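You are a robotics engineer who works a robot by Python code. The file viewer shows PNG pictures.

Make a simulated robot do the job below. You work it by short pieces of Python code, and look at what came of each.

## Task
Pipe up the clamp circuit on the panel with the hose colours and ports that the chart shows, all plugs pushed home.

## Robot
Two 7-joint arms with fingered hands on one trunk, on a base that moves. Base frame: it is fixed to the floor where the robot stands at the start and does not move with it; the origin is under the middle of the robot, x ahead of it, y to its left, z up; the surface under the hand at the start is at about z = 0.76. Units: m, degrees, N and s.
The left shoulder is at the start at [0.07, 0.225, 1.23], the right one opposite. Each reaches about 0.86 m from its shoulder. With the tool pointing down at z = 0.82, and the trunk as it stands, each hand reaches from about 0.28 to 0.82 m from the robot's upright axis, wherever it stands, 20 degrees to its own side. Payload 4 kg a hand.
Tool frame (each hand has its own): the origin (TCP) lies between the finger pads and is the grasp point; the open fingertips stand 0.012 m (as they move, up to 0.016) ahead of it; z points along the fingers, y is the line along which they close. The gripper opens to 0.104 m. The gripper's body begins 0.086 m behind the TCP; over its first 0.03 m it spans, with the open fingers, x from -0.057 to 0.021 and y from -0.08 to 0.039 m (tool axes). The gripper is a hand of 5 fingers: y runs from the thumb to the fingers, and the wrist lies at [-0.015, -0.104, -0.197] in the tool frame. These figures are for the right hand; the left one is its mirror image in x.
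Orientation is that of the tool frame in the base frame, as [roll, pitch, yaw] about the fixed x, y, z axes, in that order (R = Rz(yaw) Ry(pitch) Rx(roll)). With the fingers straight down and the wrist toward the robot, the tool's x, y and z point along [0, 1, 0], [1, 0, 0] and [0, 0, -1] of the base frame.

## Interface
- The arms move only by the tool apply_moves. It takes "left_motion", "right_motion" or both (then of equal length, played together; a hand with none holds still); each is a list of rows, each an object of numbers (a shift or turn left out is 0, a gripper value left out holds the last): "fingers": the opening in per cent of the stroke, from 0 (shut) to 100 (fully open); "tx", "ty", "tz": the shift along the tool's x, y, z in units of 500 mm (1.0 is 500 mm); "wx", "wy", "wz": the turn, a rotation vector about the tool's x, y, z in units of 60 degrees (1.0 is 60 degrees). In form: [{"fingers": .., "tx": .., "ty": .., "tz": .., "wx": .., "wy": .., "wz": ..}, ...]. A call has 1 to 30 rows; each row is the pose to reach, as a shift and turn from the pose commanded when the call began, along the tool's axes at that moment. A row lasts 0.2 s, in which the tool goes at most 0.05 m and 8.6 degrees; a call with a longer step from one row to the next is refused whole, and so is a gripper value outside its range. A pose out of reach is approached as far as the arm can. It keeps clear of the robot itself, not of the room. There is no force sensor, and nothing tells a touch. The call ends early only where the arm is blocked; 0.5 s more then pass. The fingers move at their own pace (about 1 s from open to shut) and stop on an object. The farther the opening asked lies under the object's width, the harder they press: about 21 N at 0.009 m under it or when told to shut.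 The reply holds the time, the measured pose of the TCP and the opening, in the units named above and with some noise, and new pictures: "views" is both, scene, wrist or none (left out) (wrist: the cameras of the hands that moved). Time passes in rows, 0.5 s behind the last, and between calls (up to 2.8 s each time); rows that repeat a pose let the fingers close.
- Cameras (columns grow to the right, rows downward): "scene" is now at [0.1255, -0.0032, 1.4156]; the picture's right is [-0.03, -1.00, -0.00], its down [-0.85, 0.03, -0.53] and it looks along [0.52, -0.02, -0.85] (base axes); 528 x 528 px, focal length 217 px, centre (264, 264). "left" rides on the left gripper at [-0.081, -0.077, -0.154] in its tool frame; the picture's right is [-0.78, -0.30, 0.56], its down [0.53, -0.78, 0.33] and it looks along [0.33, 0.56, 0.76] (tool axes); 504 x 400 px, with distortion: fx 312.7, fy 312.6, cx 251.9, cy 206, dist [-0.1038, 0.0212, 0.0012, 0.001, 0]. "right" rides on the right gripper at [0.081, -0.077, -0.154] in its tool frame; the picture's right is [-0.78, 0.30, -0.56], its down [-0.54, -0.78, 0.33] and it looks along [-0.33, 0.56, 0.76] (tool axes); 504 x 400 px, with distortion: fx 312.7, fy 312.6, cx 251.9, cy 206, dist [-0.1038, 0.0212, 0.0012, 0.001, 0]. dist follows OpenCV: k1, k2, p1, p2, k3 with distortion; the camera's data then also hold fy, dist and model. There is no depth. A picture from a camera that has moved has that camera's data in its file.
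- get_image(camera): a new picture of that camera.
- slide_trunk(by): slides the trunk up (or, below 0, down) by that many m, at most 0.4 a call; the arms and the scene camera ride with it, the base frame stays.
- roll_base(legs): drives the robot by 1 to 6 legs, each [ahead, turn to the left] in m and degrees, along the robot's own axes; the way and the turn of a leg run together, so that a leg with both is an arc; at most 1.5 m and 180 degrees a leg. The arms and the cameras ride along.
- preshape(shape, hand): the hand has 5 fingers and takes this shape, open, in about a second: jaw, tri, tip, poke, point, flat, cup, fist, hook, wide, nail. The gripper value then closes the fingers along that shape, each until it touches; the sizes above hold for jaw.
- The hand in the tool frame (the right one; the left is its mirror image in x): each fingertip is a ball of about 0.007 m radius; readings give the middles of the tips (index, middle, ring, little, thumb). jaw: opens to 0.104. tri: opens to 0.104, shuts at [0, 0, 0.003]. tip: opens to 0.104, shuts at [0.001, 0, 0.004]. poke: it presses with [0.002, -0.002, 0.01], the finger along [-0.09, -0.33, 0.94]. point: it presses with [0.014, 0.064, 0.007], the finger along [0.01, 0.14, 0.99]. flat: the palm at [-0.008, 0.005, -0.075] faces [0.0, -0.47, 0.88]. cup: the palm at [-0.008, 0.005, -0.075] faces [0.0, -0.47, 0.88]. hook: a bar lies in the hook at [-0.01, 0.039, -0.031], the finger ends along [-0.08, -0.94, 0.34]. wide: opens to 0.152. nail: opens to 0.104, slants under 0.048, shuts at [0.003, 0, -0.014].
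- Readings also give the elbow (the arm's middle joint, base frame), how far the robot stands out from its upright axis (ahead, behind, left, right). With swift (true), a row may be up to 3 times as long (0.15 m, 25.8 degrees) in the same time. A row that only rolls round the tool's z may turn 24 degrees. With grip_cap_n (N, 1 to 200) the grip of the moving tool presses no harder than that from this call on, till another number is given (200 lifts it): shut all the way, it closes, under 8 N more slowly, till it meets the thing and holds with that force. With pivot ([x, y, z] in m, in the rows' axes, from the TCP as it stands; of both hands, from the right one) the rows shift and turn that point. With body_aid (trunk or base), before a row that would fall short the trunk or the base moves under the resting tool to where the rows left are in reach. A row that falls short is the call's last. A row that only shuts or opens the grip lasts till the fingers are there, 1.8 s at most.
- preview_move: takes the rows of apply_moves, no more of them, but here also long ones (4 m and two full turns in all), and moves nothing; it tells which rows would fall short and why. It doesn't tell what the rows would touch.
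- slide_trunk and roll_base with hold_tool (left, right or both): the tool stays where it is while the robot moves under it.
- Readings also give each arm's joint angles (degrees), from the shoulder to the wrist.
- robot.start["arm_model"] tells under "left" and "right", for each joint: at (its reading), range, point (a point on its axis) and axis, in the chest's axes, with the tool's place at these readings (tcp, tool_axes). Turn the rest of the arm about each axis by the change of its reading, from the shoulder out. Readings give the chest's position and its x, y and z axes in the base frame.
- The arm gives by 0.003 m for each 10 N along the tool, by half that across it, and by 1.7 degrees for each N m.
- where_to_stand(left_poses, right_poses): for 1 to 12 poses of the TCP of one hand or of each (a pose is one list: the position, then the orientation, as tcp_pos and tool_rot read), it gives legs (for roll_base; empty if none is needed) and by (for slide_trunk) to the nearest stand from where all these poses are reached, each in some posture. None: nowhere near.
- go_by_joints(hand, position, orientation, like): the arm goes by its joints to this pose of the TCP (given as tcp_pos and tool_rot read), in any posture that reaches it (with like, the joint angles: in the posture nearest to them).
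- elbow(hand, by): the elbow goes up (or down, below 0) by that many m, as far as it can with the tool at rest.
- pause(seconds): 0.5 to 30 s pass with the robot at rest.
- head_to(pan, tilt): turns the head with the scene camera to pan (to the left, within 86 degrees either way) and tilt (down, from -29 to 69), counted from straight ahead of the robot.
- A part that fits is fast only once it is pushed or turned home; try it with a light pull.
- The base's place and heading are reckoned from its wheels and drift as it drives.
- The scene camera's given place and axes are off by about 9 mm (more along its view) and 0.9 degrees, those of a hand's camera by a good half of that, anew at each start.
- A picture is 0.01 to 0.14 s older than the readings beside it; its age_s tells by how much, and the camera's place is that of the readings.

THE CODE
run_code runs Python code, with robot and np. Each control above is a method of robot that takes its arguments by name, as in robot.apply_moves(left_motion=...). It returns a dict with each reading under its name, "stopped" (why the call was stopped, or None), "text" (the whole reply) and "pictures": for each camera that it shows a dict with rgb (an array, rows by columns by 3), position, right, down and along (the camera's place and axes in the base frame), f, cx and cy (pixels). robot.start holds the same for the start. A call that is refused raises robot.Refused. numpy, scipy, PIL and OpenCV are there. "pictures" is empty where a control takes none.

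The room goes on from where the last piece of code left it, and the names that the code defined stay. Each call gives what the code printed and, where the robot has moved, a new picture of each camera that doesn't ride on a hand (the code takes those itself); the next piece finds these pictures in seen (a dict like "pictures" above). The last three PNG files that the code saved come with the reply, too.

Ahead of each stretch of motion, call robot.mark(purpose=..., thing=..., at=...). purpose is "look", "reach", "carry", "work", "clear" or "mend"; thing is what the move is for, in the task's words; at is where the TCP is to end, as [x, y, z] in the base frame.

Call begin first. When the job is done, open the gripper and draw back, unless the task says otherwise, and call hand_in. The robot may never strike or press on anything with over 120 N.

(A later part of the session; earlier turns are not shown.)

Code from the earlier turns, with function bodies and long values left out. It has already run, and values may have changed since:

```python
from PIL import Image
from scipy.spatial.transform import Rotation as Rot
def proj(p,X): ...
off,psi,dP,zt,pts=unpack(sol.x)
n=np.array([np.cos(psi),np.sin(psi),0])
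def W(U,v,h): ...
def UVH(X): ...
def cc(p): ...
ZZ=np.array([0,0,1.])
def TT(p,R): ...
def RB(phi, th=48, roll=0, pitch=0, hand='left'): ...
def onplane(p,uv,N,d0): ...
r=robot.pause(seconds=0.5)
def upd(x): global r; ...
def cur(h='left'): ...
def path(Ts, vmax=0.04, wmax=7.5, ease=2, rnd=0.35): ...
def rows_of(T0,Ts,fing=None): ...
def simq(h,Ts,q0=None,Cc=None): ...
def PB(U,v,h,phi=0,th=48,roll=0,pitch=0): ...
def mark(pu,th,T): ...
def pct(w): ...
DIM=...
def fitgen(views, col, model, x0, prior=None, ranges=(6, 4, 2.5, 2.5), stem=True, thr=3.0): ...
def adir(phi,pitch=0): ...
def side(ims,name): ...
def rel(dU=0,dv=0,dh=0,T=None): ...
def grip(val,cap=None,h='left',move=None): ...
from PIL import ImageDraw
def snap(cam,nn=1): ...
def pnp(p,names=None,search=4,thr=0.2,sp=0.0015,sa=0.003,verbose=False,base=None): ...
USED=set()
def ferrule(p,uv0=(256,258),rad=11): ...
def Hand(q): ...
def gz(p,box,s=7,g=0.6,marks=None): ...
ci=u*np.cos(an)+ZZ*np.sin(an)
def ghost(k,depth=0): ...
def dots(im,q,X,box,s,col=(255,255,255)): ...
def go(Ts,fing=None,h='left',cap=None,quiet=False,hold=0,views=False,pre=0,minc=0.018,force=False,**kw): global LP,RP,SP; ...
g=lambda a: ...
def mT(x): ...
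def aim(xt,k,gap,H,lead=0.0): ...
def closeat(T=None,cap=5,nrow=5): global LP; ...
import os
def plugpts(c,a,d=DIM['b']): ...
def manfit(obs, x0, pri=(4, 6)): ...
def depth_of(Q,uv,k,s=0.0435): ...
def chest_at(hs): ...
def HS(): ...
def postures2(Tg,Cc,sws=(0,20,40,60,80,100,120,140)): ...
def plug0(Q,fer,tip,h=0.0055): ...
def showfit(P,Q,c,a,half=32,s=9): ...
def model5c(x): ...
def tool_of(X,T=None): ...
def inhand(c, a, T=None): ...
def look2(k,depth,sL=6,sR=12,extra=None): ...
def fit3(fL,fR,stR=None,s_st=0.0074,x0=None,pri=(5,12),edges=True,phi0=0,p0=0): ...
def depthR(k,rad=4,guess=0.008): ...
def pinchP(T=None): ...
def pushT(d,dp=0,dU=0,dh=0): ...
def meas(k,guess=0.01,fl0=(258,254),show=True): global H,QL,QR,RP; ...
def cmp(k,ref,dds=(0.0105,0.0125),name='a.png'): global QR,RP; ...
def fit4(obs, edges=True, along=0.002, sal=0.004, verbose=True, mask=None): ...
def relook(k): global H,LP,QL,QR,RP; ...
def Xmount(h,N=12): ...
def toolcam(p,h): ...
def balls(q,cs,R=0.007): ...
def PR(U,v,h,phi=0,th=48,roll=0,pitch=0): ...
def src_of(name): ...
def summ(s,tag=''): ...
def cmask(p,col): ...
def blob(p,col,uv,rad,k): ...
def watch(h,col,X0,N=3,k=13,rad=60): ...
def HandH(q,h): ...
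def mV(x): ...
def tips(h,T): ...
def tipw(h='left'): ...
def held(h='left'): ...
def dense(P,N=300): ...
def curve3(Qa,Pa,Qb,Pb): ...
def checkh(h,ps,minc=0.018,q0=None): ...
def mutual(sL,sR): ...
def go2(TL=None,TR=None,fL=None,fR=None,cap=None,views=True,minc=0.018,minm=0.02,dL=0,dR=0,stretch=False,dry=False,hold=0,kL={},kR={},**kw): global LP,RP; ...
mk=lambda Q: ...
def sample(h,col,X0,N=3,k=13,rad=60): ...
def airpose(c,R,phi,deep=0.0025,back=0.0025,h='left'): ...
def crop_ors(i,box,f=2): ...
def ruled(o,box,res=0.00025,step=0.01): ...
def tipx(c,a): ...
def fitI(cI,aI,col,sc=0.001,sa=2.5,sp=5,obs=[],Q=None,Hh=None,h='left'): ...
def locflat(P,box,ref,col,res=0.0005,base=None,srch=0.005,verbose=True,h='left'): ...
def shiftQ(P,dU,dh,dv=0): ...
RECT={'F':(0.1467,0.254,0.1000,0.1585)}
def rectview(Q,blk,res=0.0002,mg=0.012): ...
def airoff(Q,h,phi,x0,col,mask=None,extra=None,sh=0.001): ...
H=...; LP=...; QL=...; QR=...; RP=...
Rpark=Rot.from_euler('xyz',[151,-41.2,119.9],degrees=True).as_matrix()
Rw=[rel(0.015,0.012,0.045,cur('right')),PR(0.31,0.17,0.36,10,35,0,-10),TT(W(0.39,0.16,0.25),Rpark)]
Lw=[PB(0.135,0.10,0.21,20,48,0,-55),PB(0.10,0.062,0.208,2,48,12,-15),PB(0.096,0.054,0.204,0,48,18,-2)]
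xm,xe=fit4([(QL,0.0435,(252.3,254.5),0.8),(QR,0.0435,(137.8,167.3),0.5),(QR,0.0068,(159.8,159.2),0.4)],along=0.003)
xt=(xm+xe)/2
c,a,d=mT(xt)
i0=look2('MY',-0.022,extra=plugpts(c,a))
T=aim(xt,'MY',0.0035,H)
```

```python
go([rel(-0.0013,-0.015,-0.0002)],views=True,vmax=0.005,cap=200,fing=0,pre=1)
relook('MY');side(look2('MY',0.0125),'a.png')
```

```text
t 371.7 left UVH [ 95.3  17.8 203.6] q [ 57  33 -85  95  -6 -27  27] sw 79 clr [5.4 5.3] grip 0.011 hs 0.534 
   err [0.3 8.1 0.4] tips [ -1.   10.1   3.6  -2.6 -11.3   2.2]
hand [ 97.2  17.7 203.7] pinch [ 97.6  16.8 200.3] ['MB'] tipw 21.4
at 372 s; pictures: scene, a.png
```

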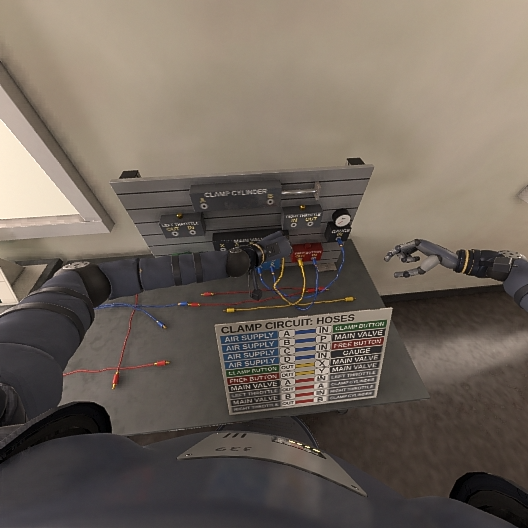

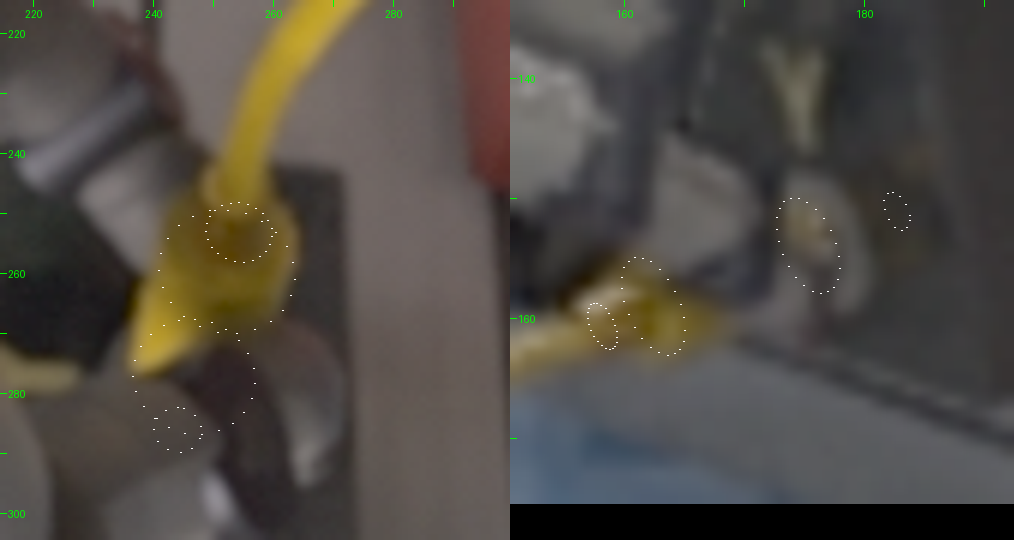

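```python
print(depth_of(QR,(158.7,160),'MY'))
go([rel(-0.002,-0.0015,0.0003)],views=True,vmax=0.002,fing=0,ease=0)
relook('MY');side(look2('MY',0.0125),'b.png')
mark('work','light pull on the yellow plug in MAIN VALVE Y',rel(0,0.004,0))
go([rel(0.003,0.0145,0)],views=True,vmax=0.005,cap=6,fing=0)
relook('MY');side(look2('MY',0.0125),'a.png')
```

```text
(np.float64(10.3), np.float64(0.46))
t 372.4 left UVH [ 95.9  13.2 204.3] q [ 57  34 -85  95  -6 -27  27] sw 79 clr [6.1 4.7] grip 0.0108 hs 0.533 
   err [ 2.6 -3.1  0.4] tips [ -1.   10.1   3.6  -1.8 -10.6   2.4]
hand [ 96.4  13.3 203.8] pinch [ 97.1  12.1 200.8] ['MB'] tipw 20.7
t 373.9 left UVH [ 95.4  18.1 203. ] q [ 57  34 -86  97  -7 -29  28] sw 79 clr [5.5 5.4] grip 0.0114 hs 0.532 
   err [-3.6 -9.6 -1.3] tips [ -1.8  11.2   3.4   2.3 -12.6   1.6]
hand [ 95.7  17.4 202.8] pinch [ 95.4  15.4 201.1] ['MB'] tipw 23.8
at 374 s; pictures: scene, b.png, a.png
```

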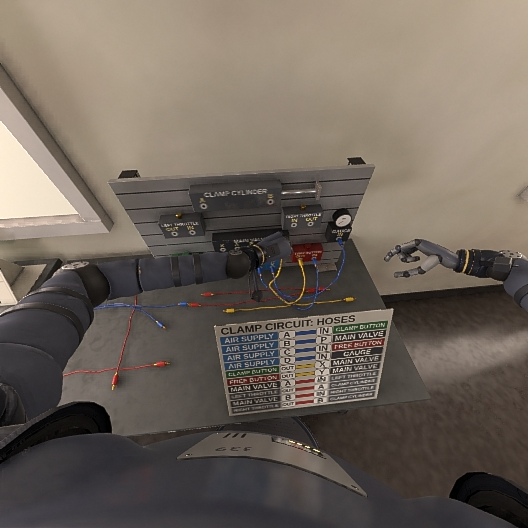

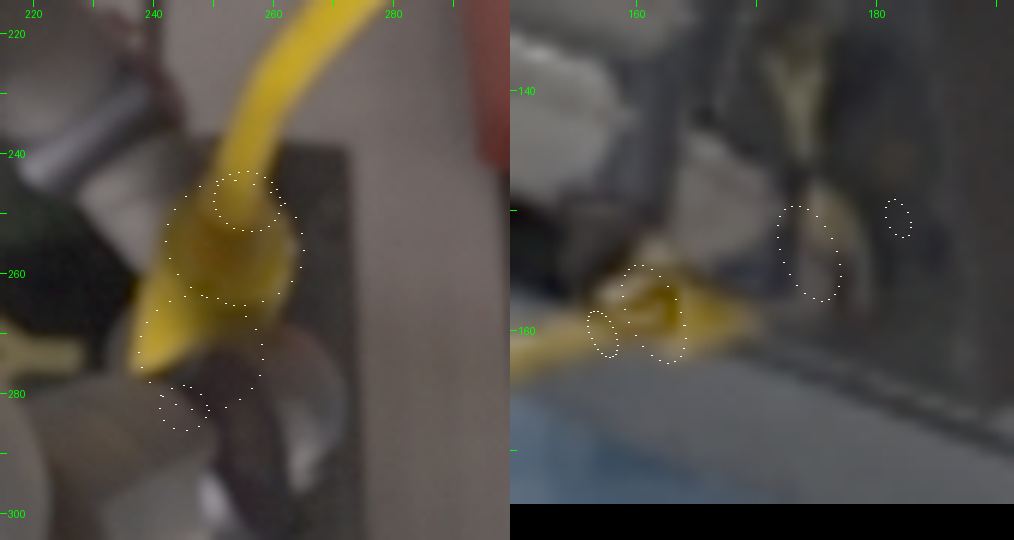

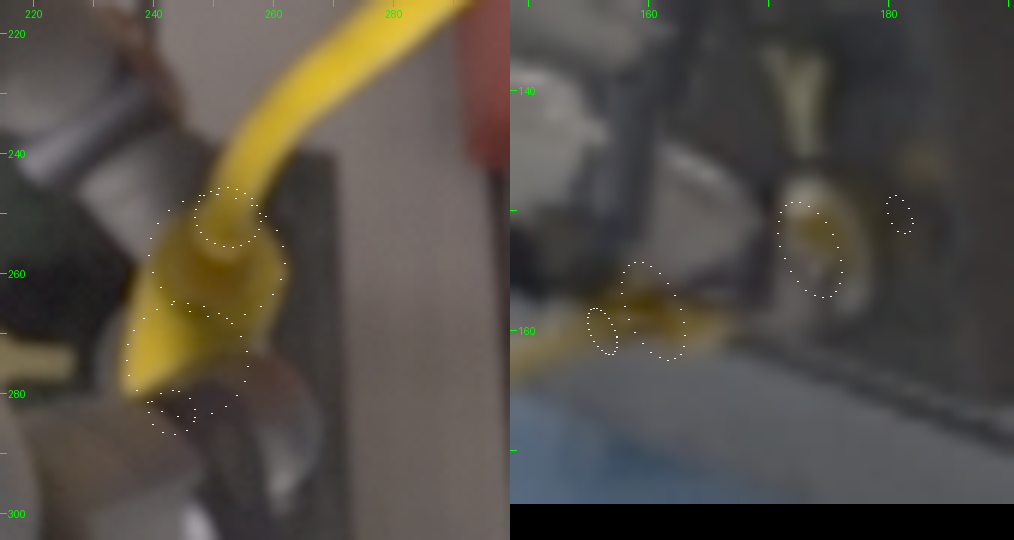

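```python
USED.add('MY')
mark('clear','yellow plug in MAIN VALVE Y',rel(-0.02,0.03,0.04))
grip(pct(0.026),cap=5)
go([rel(-0.003,0.018,0.028),rel(-0.05,0.034,0.055)],vmax=0.03,views=True,minc=0.012)
RP=snap('right',8);QR=pnp(RP,verbose=True)
def seatimg(P,Q,k,dd=0.0125,s=None):
    sc=312/np.linalg.norm(pts[k]-Q['position']);hw=int(sc*0.03)+2;c=proj(Q,pts[k]-n*0.016);bb=(int(c[0])-hw,int(c[1])-hw,int(c[0])+hw,int(c[1])+hw);s=s or max(1,int(200/hw))
    im=dots(gz(P,bb,s=s,g=0.55),Q,ghost(k,dd)[:2*len(ci)],bb,s);os.remove('t.png');ImageDraw.Draw(im).text((5,im.height-14),k,fill=(255,255,255));return im
side([seatimg(RP,QR,k) for k in ('SC','SD','MY')],'a.png');side([seatimg(RP,QR,k) for k in ('FO','FI','G')],'b.png')
```

```text
t 375.4 left UVH [ 94.5  21.8 203.4] q [ 57  34 -86  97  -7 -29  28] sw 79 clr [5.2 5.7] grip 0.029 hs 0.532 
[-0.0003, 0.0203, 0.0038] [0.0006, -0.0206, 0.0014]
t 376.8 left UVH [ 44.7  55.2 259.7] q [ 61  46 -86 114  -1 -35  26] sw 83 clr [2.3 9.1] grip 0.0293 hs 0.532 
   err [ 0.2 -0.6  1.3] tips [ -0.3  20.3   3.8  -0.2 -20.7   1.8]
pnp right ['CB', 'RI', 'RO', 'MX', 'MA', 'MP', 'MB', 'KO', 'KI', 'SA', 'SB'] shift mm [-1.1  1.1 -0.1] deg [ 0.02  0.03 -0.06] rms 0.05
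at 377 s; pictures: scene, a.png, b.png
```

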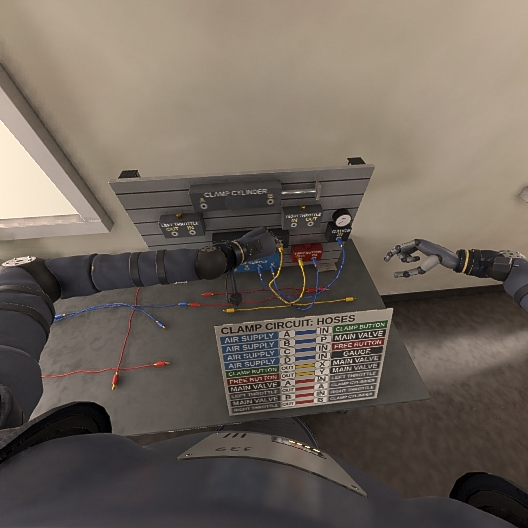

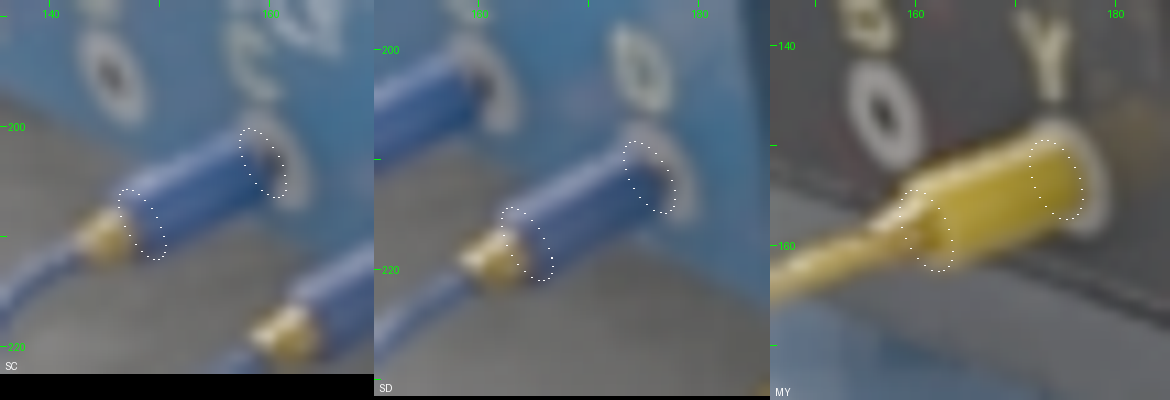

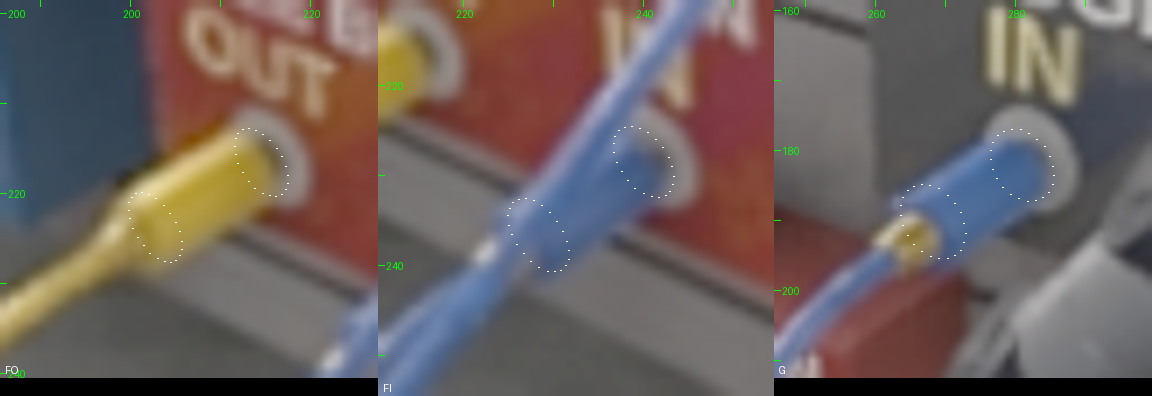

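```python
LP=snap('left',8);QL=pnp(LP,verbose=True)
Image.fromarray(g(LP['rgb'])).resize((1260,1000),Image.BICUBIC).save('a.png')
def seatfit(k,col,views,d0=0.011):
    def md(x):
        a=adir(x[1],x[2]);return pts[k]+n*0.004+a*(x[0]-0.004-0.0148-0.01225),a,DIM['b']
    o=fitgen(views,col,md,[d0,0,0],prior=lambda x:np.r_[x[1]/2,x[2]/2],ranges=(3,2,1.5,1.5),stem=False);return o[0],o[1],o[2],md
for k,col in (('SC','b'),('SD','b'),('MY','y'),('FO','y'),('FI','b'),('G','b')):
    x,sd,rms,_=seatfit(k,col,[(QR,None,None)]);print(k,'right: depth %.1f +- %.1f'%(x[0]*1000,sd[0]*1000),x[1:].round(1),'rms %.2f'%rms)
```

```text
pnp left ['RO', 'MP', 'MB'] shift mm [ 0.3 -1.1 -0. ] deg [ 0.03  0.01 -0.07] rms 0.03
SC right: depth 8.9 +- 0.4 [-0.1 -0.6] rms 0.30
SD right: depth 9.6 +- 0.4 [0.3 0.2] rms 0.36
MY right: depth 12.8 +- 0.4 [ 0.5 -2.5] rms 0.21
FO right: depth 9.0 +- 0.6 [ 0.1 -2.4] rms 0.24
FI right: depth 9.2 +- 0.5 [ 0.3 -1.1] rms 0.38
G right: depth 9.5 +- 0.6 [0.6 0.6] rms 0.27
at 377 s; pictures: a.png
```

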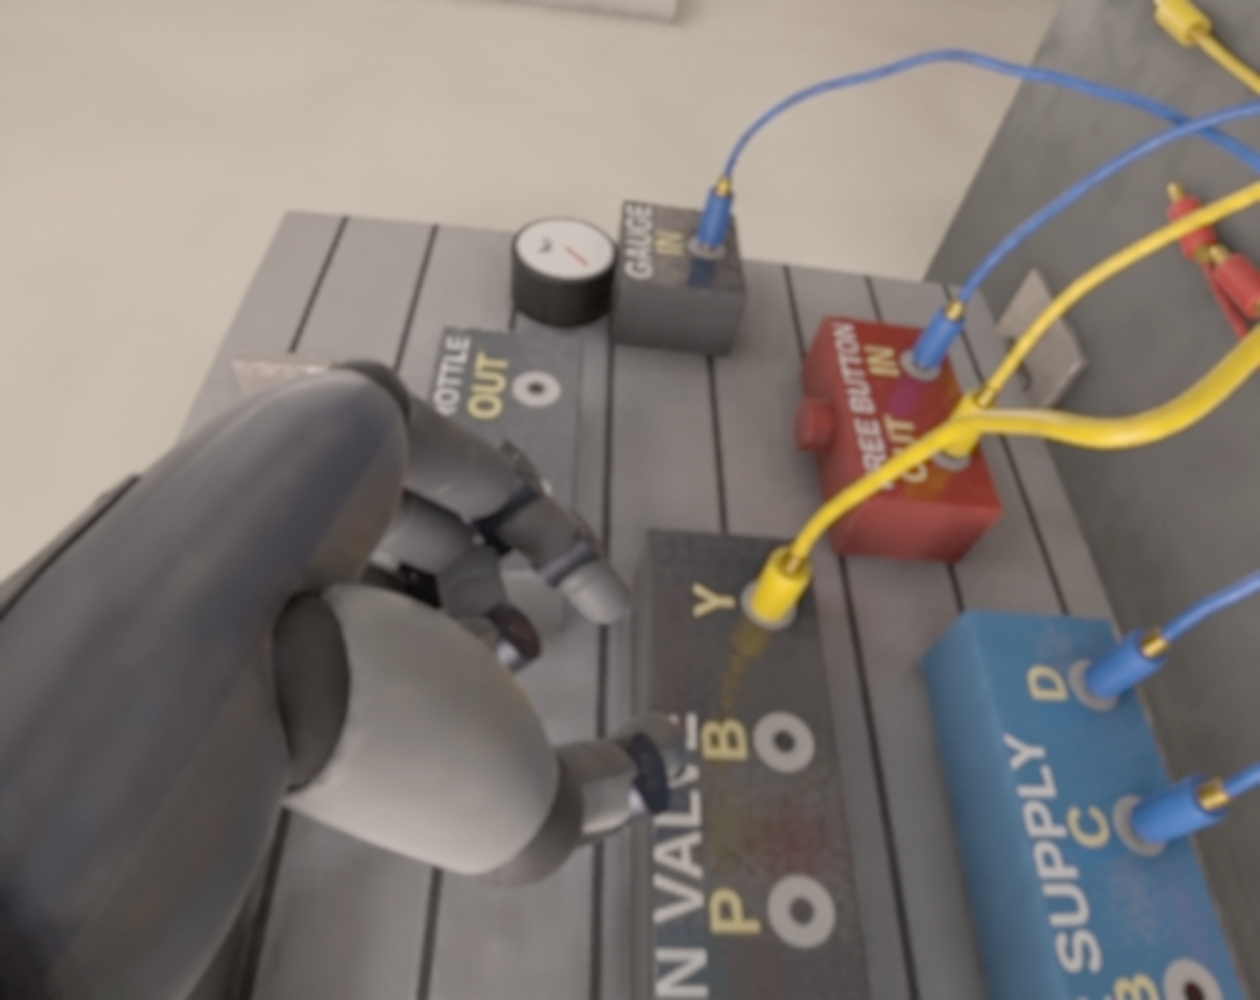

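```python
PIN=np.array([-0.0006,-0.0004,0.0036])
def seatpose(k,roll,v=0.0235,up=0.0,back=0.0,th=48,h='left'):
    R_=RB(0,th,roll,0,h);upv=Rot.from_rotvec(n*np.radians(roll)*(1 if h=='right' else -1)).as_matrix()@ZZ
    return TT(pts[k]-n*(v+back)+upv*up-R_@(PIN*[1 if h=='left' else -1,1,1]),R_)
def locL(k=None):
    global LP,QL,H
    LP=snap('left',3);QL=pnp(LP,names=[j for j in pts if j not in USED and j!=k]);H=Hand(QL);P=H[:3,3]+H[:3,:3]@PIN
    print('pinch',np.round(UVH(P)*1000,1),'port',np.round(UVH(pts[k])*1000,1) if k else '',list(QL.get('f_',[])),'tipw',tipw());return cur()[:3,3]-H[:3,3]
def plus(T,d): T=T.copy();T[:3,3]+=d;return T
mark('mend','blue plug in AIR SUPPLY C, press it home',seatpose('SC',12))
way=[PB(0.0,0.05,0.19,0,48,15),seatpose('SC',12,up=0.028,back=0.012)]
go(way,fing=pct(0.022),vmax=0.035,minc=0.015);dc=locL('SC')
go([plus(seatpose('SC',12),dc)],vmax=0.012);dc=locL('SC')
RP=snap('right',3);QR=pnp(RP);side(look2('SC',0.009),'a.png')
```

```text
t 378.8 left UVH [ 18.7  37.4 113.9] q [ 44  40 -82  94 -21 -21  29] sw 80 clr [6.9 7.3] grip 0.0229 hs 0.533 
   err [ 0.9 -0.4 -3. ] tips [  0.2  17.5   4.4   0.3 -19.5   2.8]
pinch [ 20.2  35.  112.7] port [23.9  0.  86.7] ['RI', 'RO', 'SB'] tipw 37.0
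t 380.3 left UVH [22.2 25.7 89.2] q [ 41  37 -79  88 -24 -17  30] sw 77 clr [7.6 6.1] grip 0.0229 hs 0.533 
   err [-0.3 -0.2  1.3] tips [  0.2  17.5   4.4   0.3 -19.5   2.8]
pinch [23.2 23.3 86.5] port [23.9  0.  86.7] ['RO', 'SB'] tipw 37.0
at 380 s; pictures: scene, a.png
```

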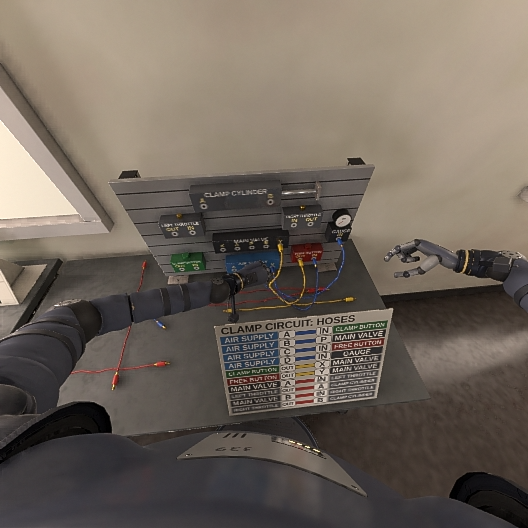

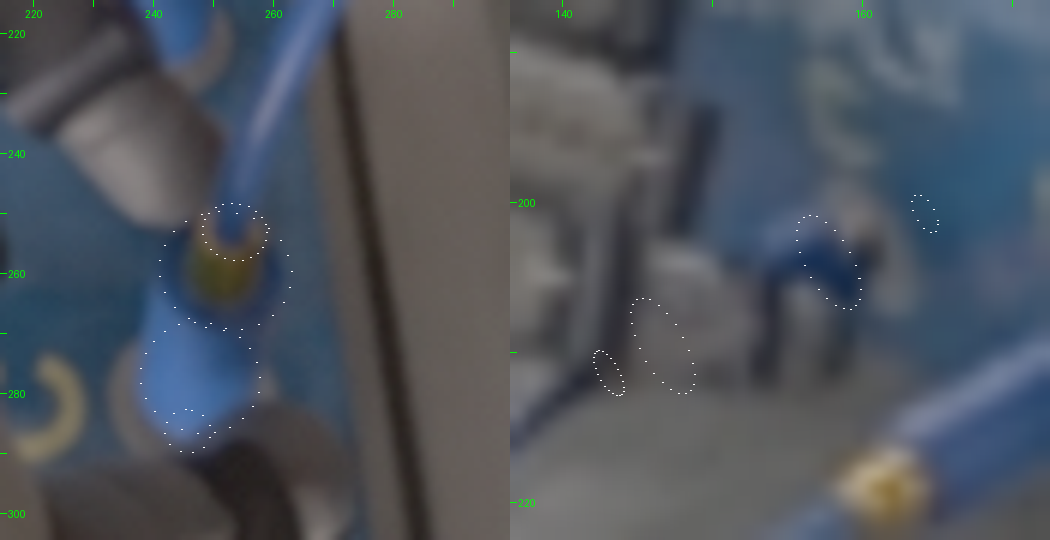

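```python
def vnow(h='left'): return float(UVH(cur(h)[:3,3])[1])
def press(k,first=0.011,step=0.002,maxlag=0.0135,dU=-0.001,dh=0.0,need=0.0052,h='left'):
    # hand already closed on the plug (resting at about 9 mm); returns the lag left
    v0=vnow(h);cmd=0;hist=[]
    for i in range(5):
        d=first if i==0 else step;T=rel(dU if i==0 else 0,-d,dh if i==0 else 0,cur(h));cmd+=d
        go([T],h=h,views=True,vmax=0.005,cap=200,fing=0,pre=1 if i==0 else 0,quiet=True,ease=1 if i==0 else 0,force=True)
        adv=v0-vnow(h);hist.append((round(cmd*1000,1),round(adv*1000,1),tipw(h)))
        if adv>need or cmd-adv+step>maxlag or tipw(h)<18.5: break
    print('cmd,adv,tipw',hist);return cmd-adv
mark('work','press blue plug home in AIR SUPPLY C',rel(0,-0.005,0))
closeat(rel(0.0005,0,0),cap=5,nrow=3)
lag=press('SC');relook('SC');side(look2('SC',0.0128),'a.png')
```

```text
t 382.0 left UVH [22.4 25.7 89.3] q [ 41  37 -79  88 -24 -17  30] sw 77 clr [7.5 6.2] grip 0.0099 hs 0.533 
tips [ -1.   12.4   3.7  -0.2 -11.7   4. ]
cmd,adv,tipw [(11.0, 4.7, 22.6), (13.0, 6.4, 22.6)]
hand [23.4 19.7 89.4] pinch [23.8 19.2 86. ] ['RO', 'SB'] tipw 22.6
at 384 s; pictures: scene, a.png
```

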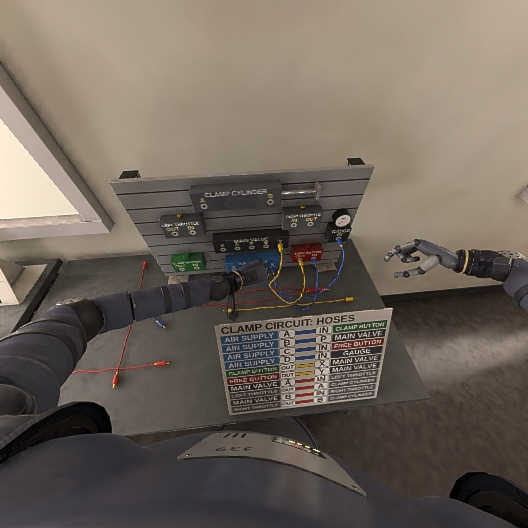

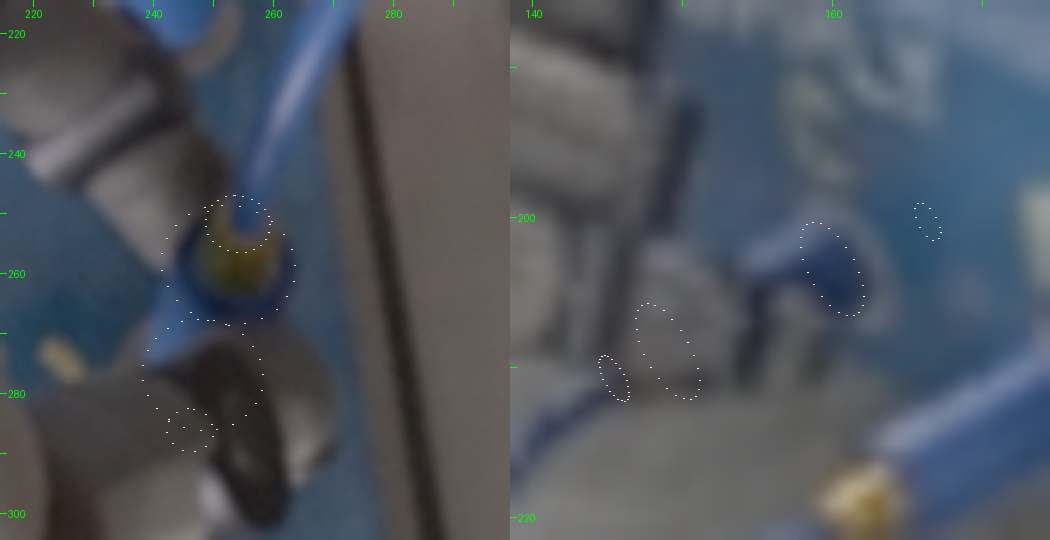

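```python
v0=vnow();go([rel(0,-0.0025,0)],fing=0,quiet=True,ease=0);print('adv',round((v0-vnow())*1000,1));lag+=0.0025-(v0-vnow())
def pulltest(k,lag,pull=0.005,h='left'):
    mark('work','light pull on the plug in '+NAME[k],rel(0,0.003,0,cur(h)));v0=vnow(h)
    go([rel(0.001,lag+0.0015+pull,0,cur(h))],h=h,views=True,vmax=0.006,cap=7,fing=0,quiet=True,force=True);print('came back',round((vnow(h)-v0)*1000,1),'of',round((lag+0.0015+pull)*1000,1),'tips',np.round(np.array(r[h+'_fingertips'])[[0,4]].ravel()*1000,1))
NAME=dict(SA='AIR SUPPLY A',SB='AIR SUPPLY B',SC='AIR SUPPLY C',SD='AIR SUPPLY D',FI='FREE BUTTON IN',FO='FREE BUTTON OUT',KI='CLAMP BUTTON IN',KO='CLAMP BUTTON OUT',G='GAUGE IN',MX='MAIN VALVE X',MA='MAIN VALVE A',MP='MAIN VALVE P',MB='MAIN VALVE B',MY='MAIN VALVE Y',LI='LEFT THROTTLE IN',LO='LEFT THROTTLE OUT',RI='RIGHT THROTTLE IN',RO='RIGHT THROTTLE OUT',CA='CLAMP CYLINDER A',CB='CLAMP CYLINDER B')
pulltest('SC',lag)
grip(pct(0.022),cap=5)
mark('mend','blue plug in AIR SUPPLY D, press it home',seatpose('SD',22))
way=[rel(0.003,0.012,0.026),seatpose('SD',22,up=0.026,back=0.012)]
go(way,vmax=0.02,minc=0.015);dc=locL('SD')
RP=snap('right',6);QR=pnp(RP)
side([Image.fromarray(g(LP['rgb'])).resize((756,600)),gz(RP,(60,120,240,270),s=4)],'a.png');os.remove('t.png')
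```

```text
adv 0.4
came back 3.7 of 15.2 tips [ -1.6  11.1   3.9   0.5 -11.8   1.6]
t 387.1 left UVH [22.6 24.7 89.6] q [ 42  37 -80  88 -27 -17  32] sw 78 clr [7.4 6.2] grip 0.0212 hs 0.534 
[-0.0007, 0.0182, 0.0041] [0.0002, -0.0193, 0.0025]
t 388.6 left UVH [ 60.1  39.2 113.1] q [ 32  33 -68  88 -36 -13  37] sw 65 clr [4.9 7.5] grip 0.0197 hs 0.534 
   err [-1.5  1.4 -0.4] tips [ -0.7  18.2   4.1   0.2 -19.3   2.5]
pinch [ 62.4  37.2 110.8] port [72.   0.  86.7] ['RI'] tipw 37.5
at 389 s; pictures: scene, a.png
```

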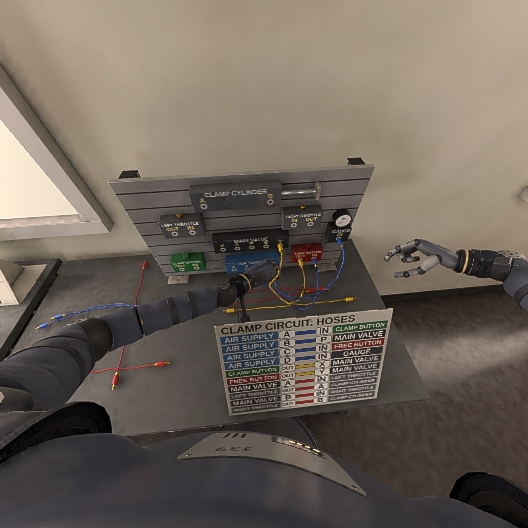

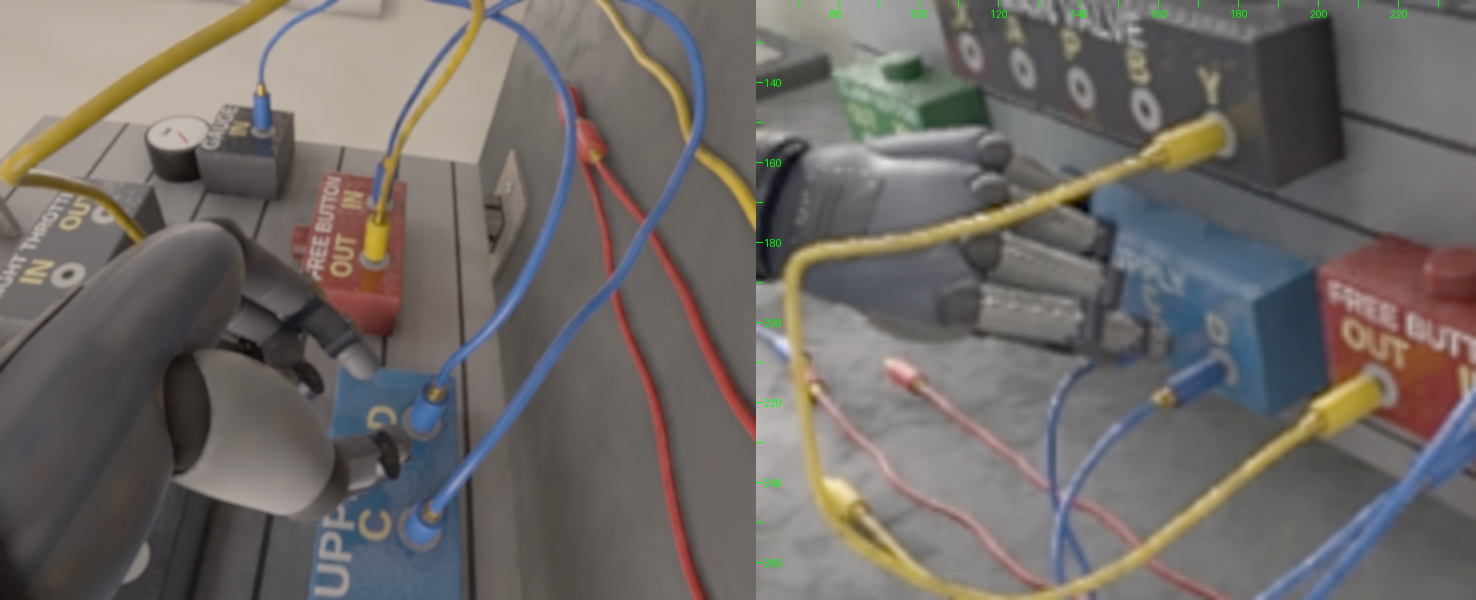

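```python
go([plus(seatpose('SD',22),dc)],vmax=0.012,minc=0.012);dc=locL('SD')
def plugoff(k,depth=0.0092,uv0=(253,259)):
    # offset of the pinch from the plug's axis, by the ferrule seen in the left camera
    fl=ferrule(LP,uv0,10);X=onplane(QL,fl[0],n,(pts[k]+n*(depth-0.0435))@n).reshape(3);d=UVH(H[:3,3]+H[:3,:3]@PIN)-UVH(X);print('ferrule',fl[0].round(1),'pinch-axis U,h',np.round(d[[0,2]]*1000,1));return d
d=plugoff('SD')
RP=snap('right',3);QR=pnp(RP);side(look2('SD',0.0094)+[seatimg(LP,QL,'SC',0.0128)],'a.png')
```

```text
t 390.0 left UVH [71.3 24.4 88.2] q [ 30  27 -62  80 -40  -8  37] sw 58 clr [5.4 6. ] grip 0.0197 hs 0.534 
   err [ 1.5 -1.1 -0.8] tips [ -0.7  18.2   4.1   0.2 -19.3   2.5]
pinch [71.9 22.1 86.9] port [72.   0.  86.7] ['RO'] tipw 37.5
ferrule [253.3 261. ] pinch-axis U,h [3.  0.1]
at 390 s; pictures: scene, a.png
```

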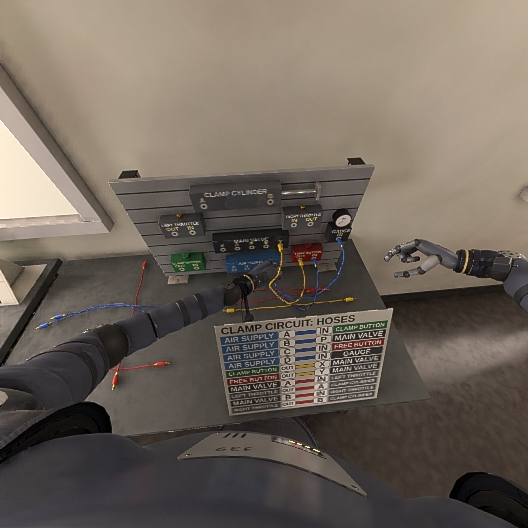

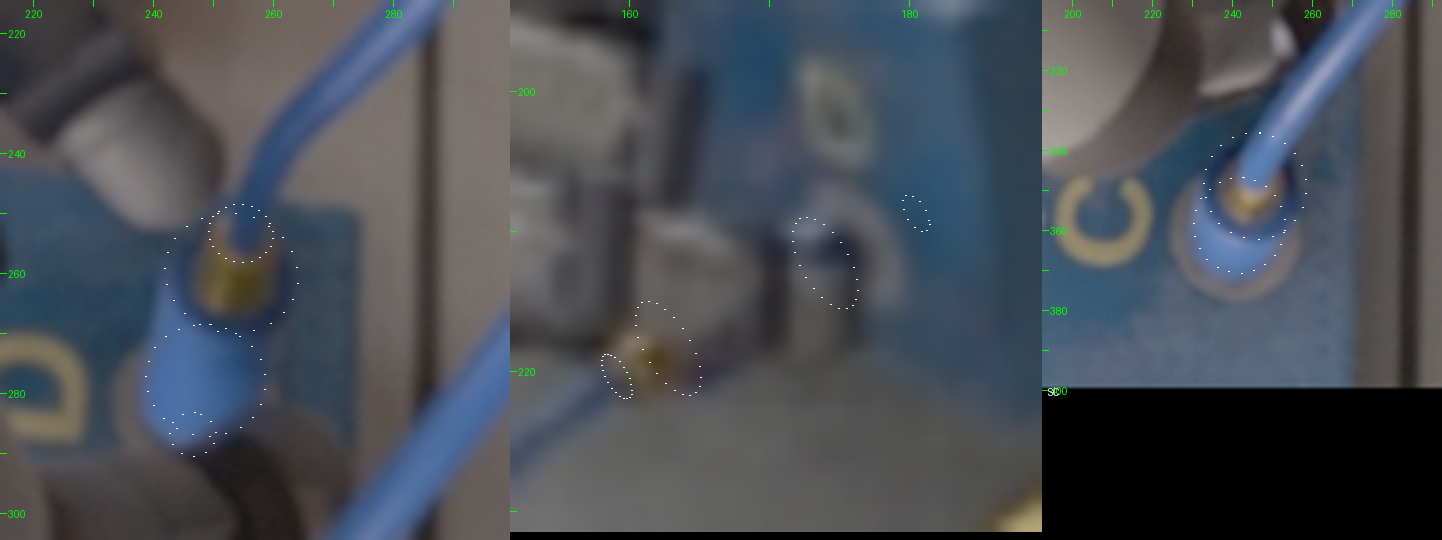

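```python
def press(k,first=0.0125,step=0.002,maxlag=0.0125,dU=-0.001,dh=0.0,need=0.0052,h='left'):
    v0=vnow(h);cmd=0;hist=[]
    for i in range(4):
        d=first if i==0 else step;T=rel(dU if i==0 else 0,-d,dh if i==0 else 0,cur(h));cmd+=d
        go([T],h=h,views=True,vmax=0.005,cap=200,fing=0,pre=1 if i==0 else 0,quiet=True,ease=1 if i==0 else 0,force=True)
        adv=v0-vnow(h);hist.append((round(cmd*1000,1),round(adv*1000,1),tipw(h)))
        if (adv>need and cmd-adv>0.0065) or cmd-adv+step>maxlag or tipw(h)<18.5: break
    print('cmd,adv,tipw',hist);return cmd-adv,adv
mark('work','press blue plug home in AIR SUPPLY D',rel(0,-0.005,0))
closeat(rel(-0.0005,0.001,0),cap=5,nrow=3)
lag,adv=press('SD',first=0.0135);relook('SD');ims=look2('SD',0.0128)
if adv>0.0052:
    pulltest('SD',lag);relook('SD');ims+=look2('SD',0.0128)[1:]
side(ims,'a.png')
```

```text
t 391.7 left UVH [69.8 25.9 89.7] q [ 30  28 -62  81 -40  -8  37] sw 58 clr [5.3 6.1] grip 0.0068 hs 0.534 
tips [ -0.7  10.8   4.5  -0.9 -12.5   3.5]
cmd,adv,tipw [(13.5, 3.4, 20.8), (15.5, 3.7, 20.8)]
hand [69.9 20.2 90.9] pinch [71.1 18.7 87.4] [] tipw 20.8
at 393 s; pictures: scene, a.png
```

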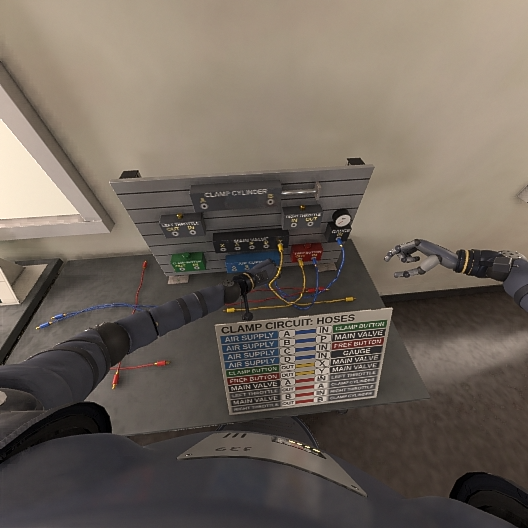

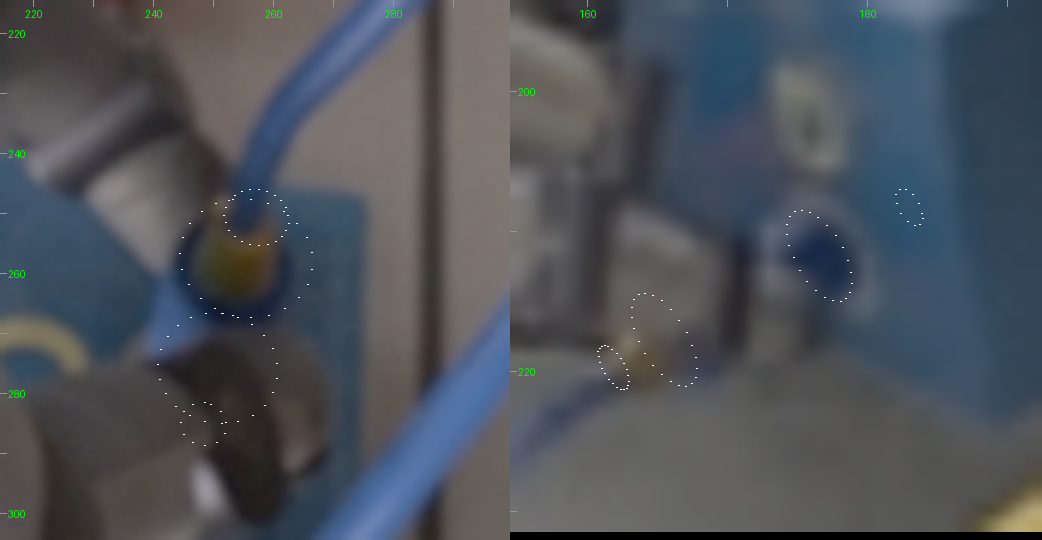

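```python
print(depth_of(QR,(164.3,218.8),'SD'))
pulltest('SD',lag)
RP=snap('right',3);QR=pnp(RP);print(depthR('SD',guess=0.012))
grip(pct(0.022),cap=5)
mark('clear','blue plug in AIR SUPPLY D',PB(0.0,0.052,0.2))
way=[rel(-0.012,0.012,0.024),PB(0.015,0.048,0.135,0,48,15),PB(0.0,0.05,0.2,0,48,15)]
s=simq('left',path([cur()]+way));summ(s)
go(way,vmax=0.03,minc=0.012,views=True)
RP=snap('right',6);QR=pnp(RP)
def depths(lst,Q=None):
    for k,col in lst:
        x,sd,rms,_=seatfit(k,col,[(QR if Q is None else Q,None,None)]);print(k,'depth %.1f +- %.1f'%(x[0]*1000,sd[0]*1000),x[1:].round(1),'rms %.2f'%rms)
depths((('SC','b'),('SD','b'),('MY','y'),('FO','y')))
side([seatimg(RP,QR,k) for k in ('SC','SD','MY','FO')],'a.png')
```

```text
(np.float64(14.2), np.float64(0.33))
came back 1.9 of 18.3 tips [ -0.6  11.3   3.6   1.5 -12.7   2.8]
None
t 396.4 left UVH [70.1 29.1 89.1] q [ 29  27 -61  81 -40  -8  36] sw 57 clr [5.  6.5] grip 0.0209 hs 0.533 
[-0.0006, 0.0176, 0.0035] [0.0002, -0.019, 0.0033]
 n 6 ok True margin [ 96  53  61  34 126  89 136] clr [2.9 6.9] sw [60, 67, 77, 82, 85, 85] 85 q [ 53  50 -86 110 -12 -26  29] dqmax 8
t 398.5 left UVH [  1.   50.5 200.1] q [ 53  50 -86 110 -11 -26  28] sw 85 clr [2.8 8.7] grip 0.0209 hs 0.532 
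   err [1.  0.5 0.1] tips [ -0.6  17.6   3.5   0.2 -19.    3.3]
SC depth 11.0 +- 0.4 [-0.2 -0.8] rms 0.38
SD depth 10.3 +- 0.4 [ 0.4 -0.1] rms 0.45
MY depth 12.8 +- 0.4 [ 0.6 -2.6] rms 0.24
FO depth 8.9 +- 0.6 [ 0.2 -2.6] rms 0.26
at 398 s; pictures: scene, a.png
```

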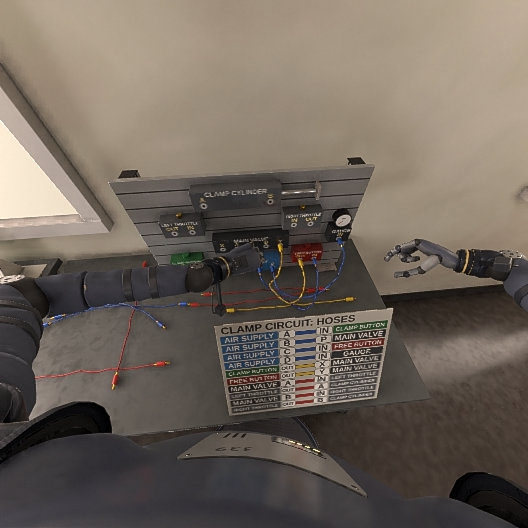

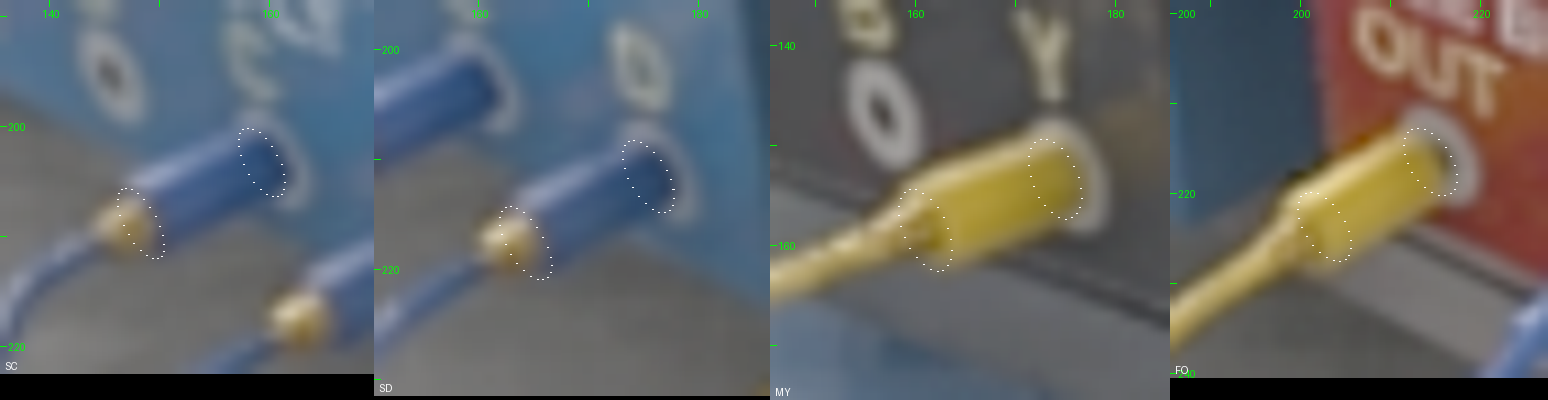

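```python
print([(k,depthR(k,guess=0.012)) for k in ('SC','SD','G')])
LP=snap('left',3);QL=pnp(LP);SP=snap('scene',4);QS=cc(SP)
side([gz(RP,(30,130,250,300),s=4),gz(SP,(255,230,345,325),s=8)],'a.png');gz(LP,(200,0,504,300),s=3).save('b.png');os.remove('t.png')
```

```text
[('SC', (array([146.8, 209.3]), (np.float64(13.7), np.float64(0.21)))), ('SD', (array([162.5, 217.8]), (np.float64(13.8), np.float64(0.69)))), ('G', (array([265.1, 193.2]), (np.float64(10.4), np.float64(1.04))))]
at 398 s; pictures: a.png, b.png
```

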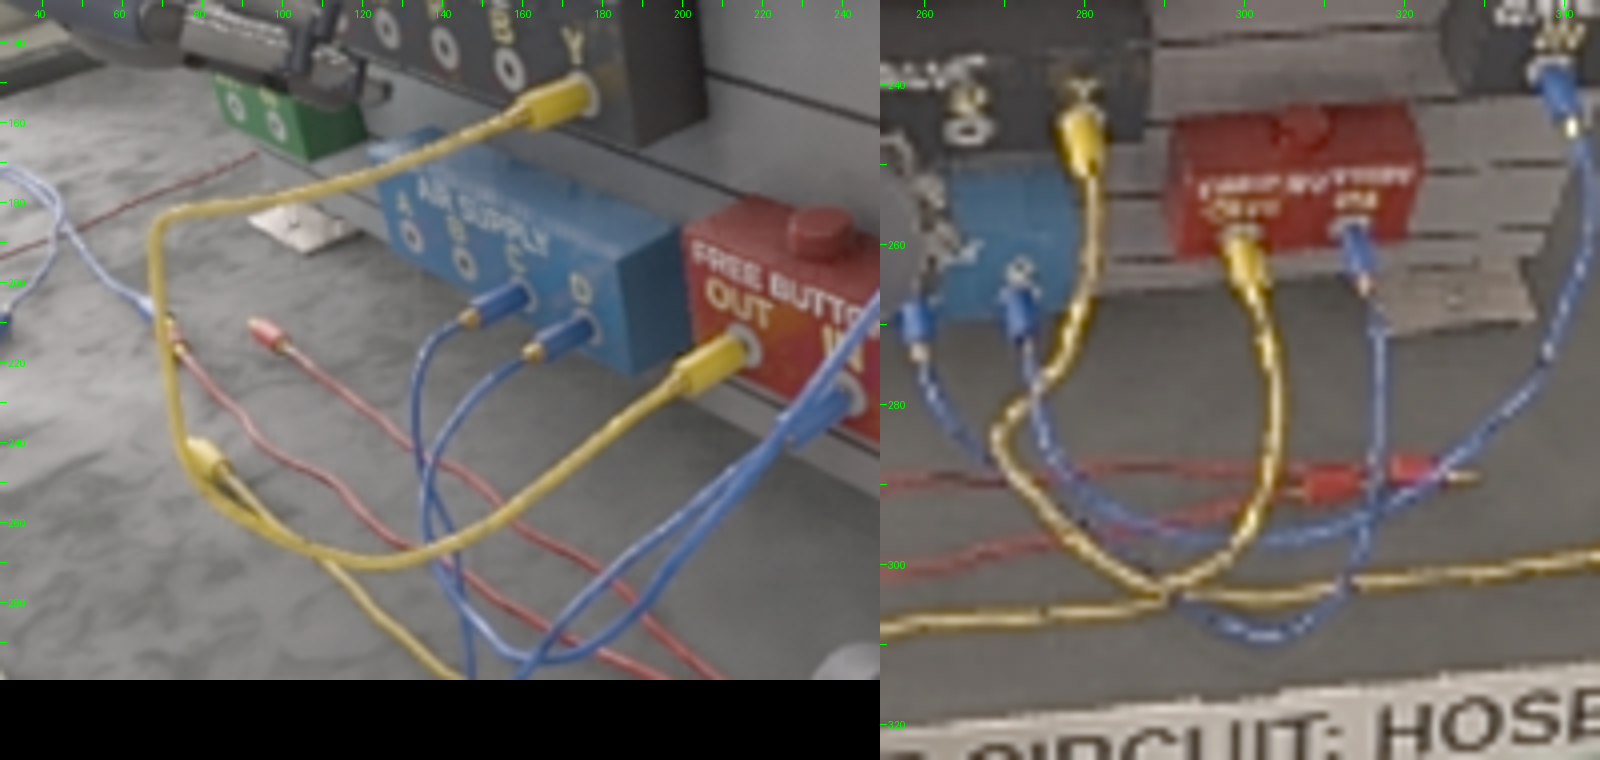

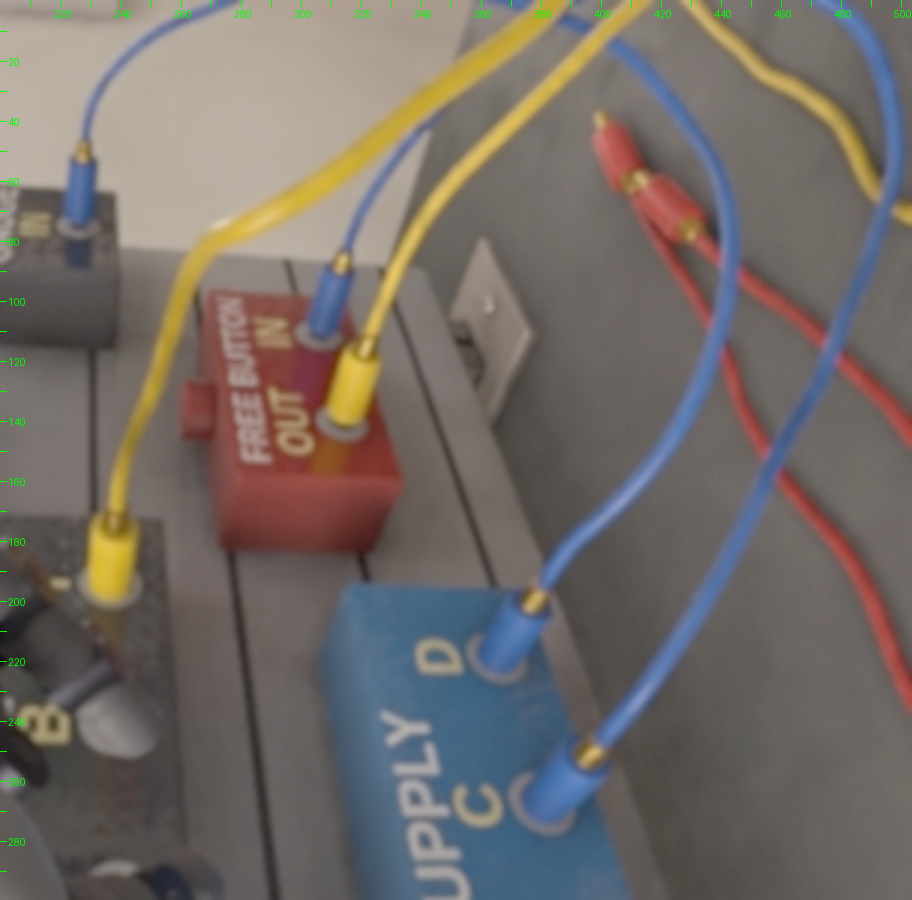

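```python
yH=[(280.7,251),(281,260),(280,268),(277,275.5),(272,280),(269,284),(271.5,290),(278,296.5),(285,301.5),(290,302.5),(296,300),(301,294),(303.8,285),(303.7,277),(302,268)]
yR=[(158,159),(140,167),(120,174.5),(100,179),(82,181.5),(70,185),(68.5,198),(71,220),(75,242),(83,254),(100,264),(122,270),(140,267.5),(160,256),(180,239),(197,226.5)]
Yl=[]
for p_,o in zip(yR,curve3(QR,yR,QS,yH)): print(p_,o)
```

```text
(158, 159) [array([ 94.,  31., 202.])]
(140, 167) [array([ 91.,  61., 199.])]
(120, 174.5) [array([ 84.,  90., 197.])]
(100, 179) [array([ 75., 115., 197.]), array([142., 141., 227.])]
(82, 181.5) [array([ 56., 133., 196.]), array([139., 161., 231.])]
(70, 185) [array([ 43., 146., 192.]), array([137., 173., 231.])]
(68.5, 198) [array([ 46., 155., 176.]), array([137., 179., 218.])]
(71, 220) [array([ 65., 167., 154.]), array([134., 184., 190.])]
(75, 242) [array([ 88., 178., 133.]), array([123., 186., 155.])]
(83, 254) []
(100, 264) [array([107., 163.,  95.]), array([119., 167., 104.])]
(122, 270) [array([ 95., 132.,  55.]), array([142., 149.,  94.])]
(140, 267.5) [array([82., 98., 28.]), array([157., 130.,  94.])]
(160, 256) [array([60., 45.,  7.]), array([169., 104., 103.])]
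(180, 239) [array([90., 15., 42.]), array([174.,  70., 114.])]
(197, 226.5) [array([107., -14.,  60.])]
at 398 s; pictures: none, as the robot has not moved
```

```python
RECT['G']=(0.2625,0.329,0.1952,0.2525)
mark('mend','yellow plug in FREE BUTTON OUT, press it home',seatpose('FO',-15))
way=[PB(0.04,0.05,0.255,0,48,5),PB(0.16,0.046,0.25,0,48,-12),seatpose('FO',-15,up=0.03,back=0.012)]
s=simq('left',path([cur()]+way+[seatpose('FO',-15)]));summ(s)
go(way,vmax=0.035,minc=0.015,views=True)
LP=snap('left',3);QL=shiftQ(LP,0.0012,0);H=Hand(QL);print(np.round(UVH(H[:3,3]+H[:3,:3]@PIN)*1000,1))
side([rectview(QL,'F'),Image.fromarray(g(LP['rgb']))],'a.png')
```

```text
n 10 ok True margin [ 89  28  40  32 134  62 147] clr [2.1 6.1] sw [86, 88, 90, 92, 93, 94, 94, 94, 94, 94] 94 q [  70    5 -107   70   23  -44    5] dqmax 11
t 400.9 left UVH [182.5  38.3 149.1] q [  73    5 -106   75   26  -48    5] sw 94 clr [4.1 7.5] grip 0.0209 hs 0.533 
   err [-0.7  0.5  1. ] tips [ -0.6  17.6   3.5   0.2 -19.    3.3]
[182.5  35.6 146.9]
at 401 s; pictures: scene, a.png
```

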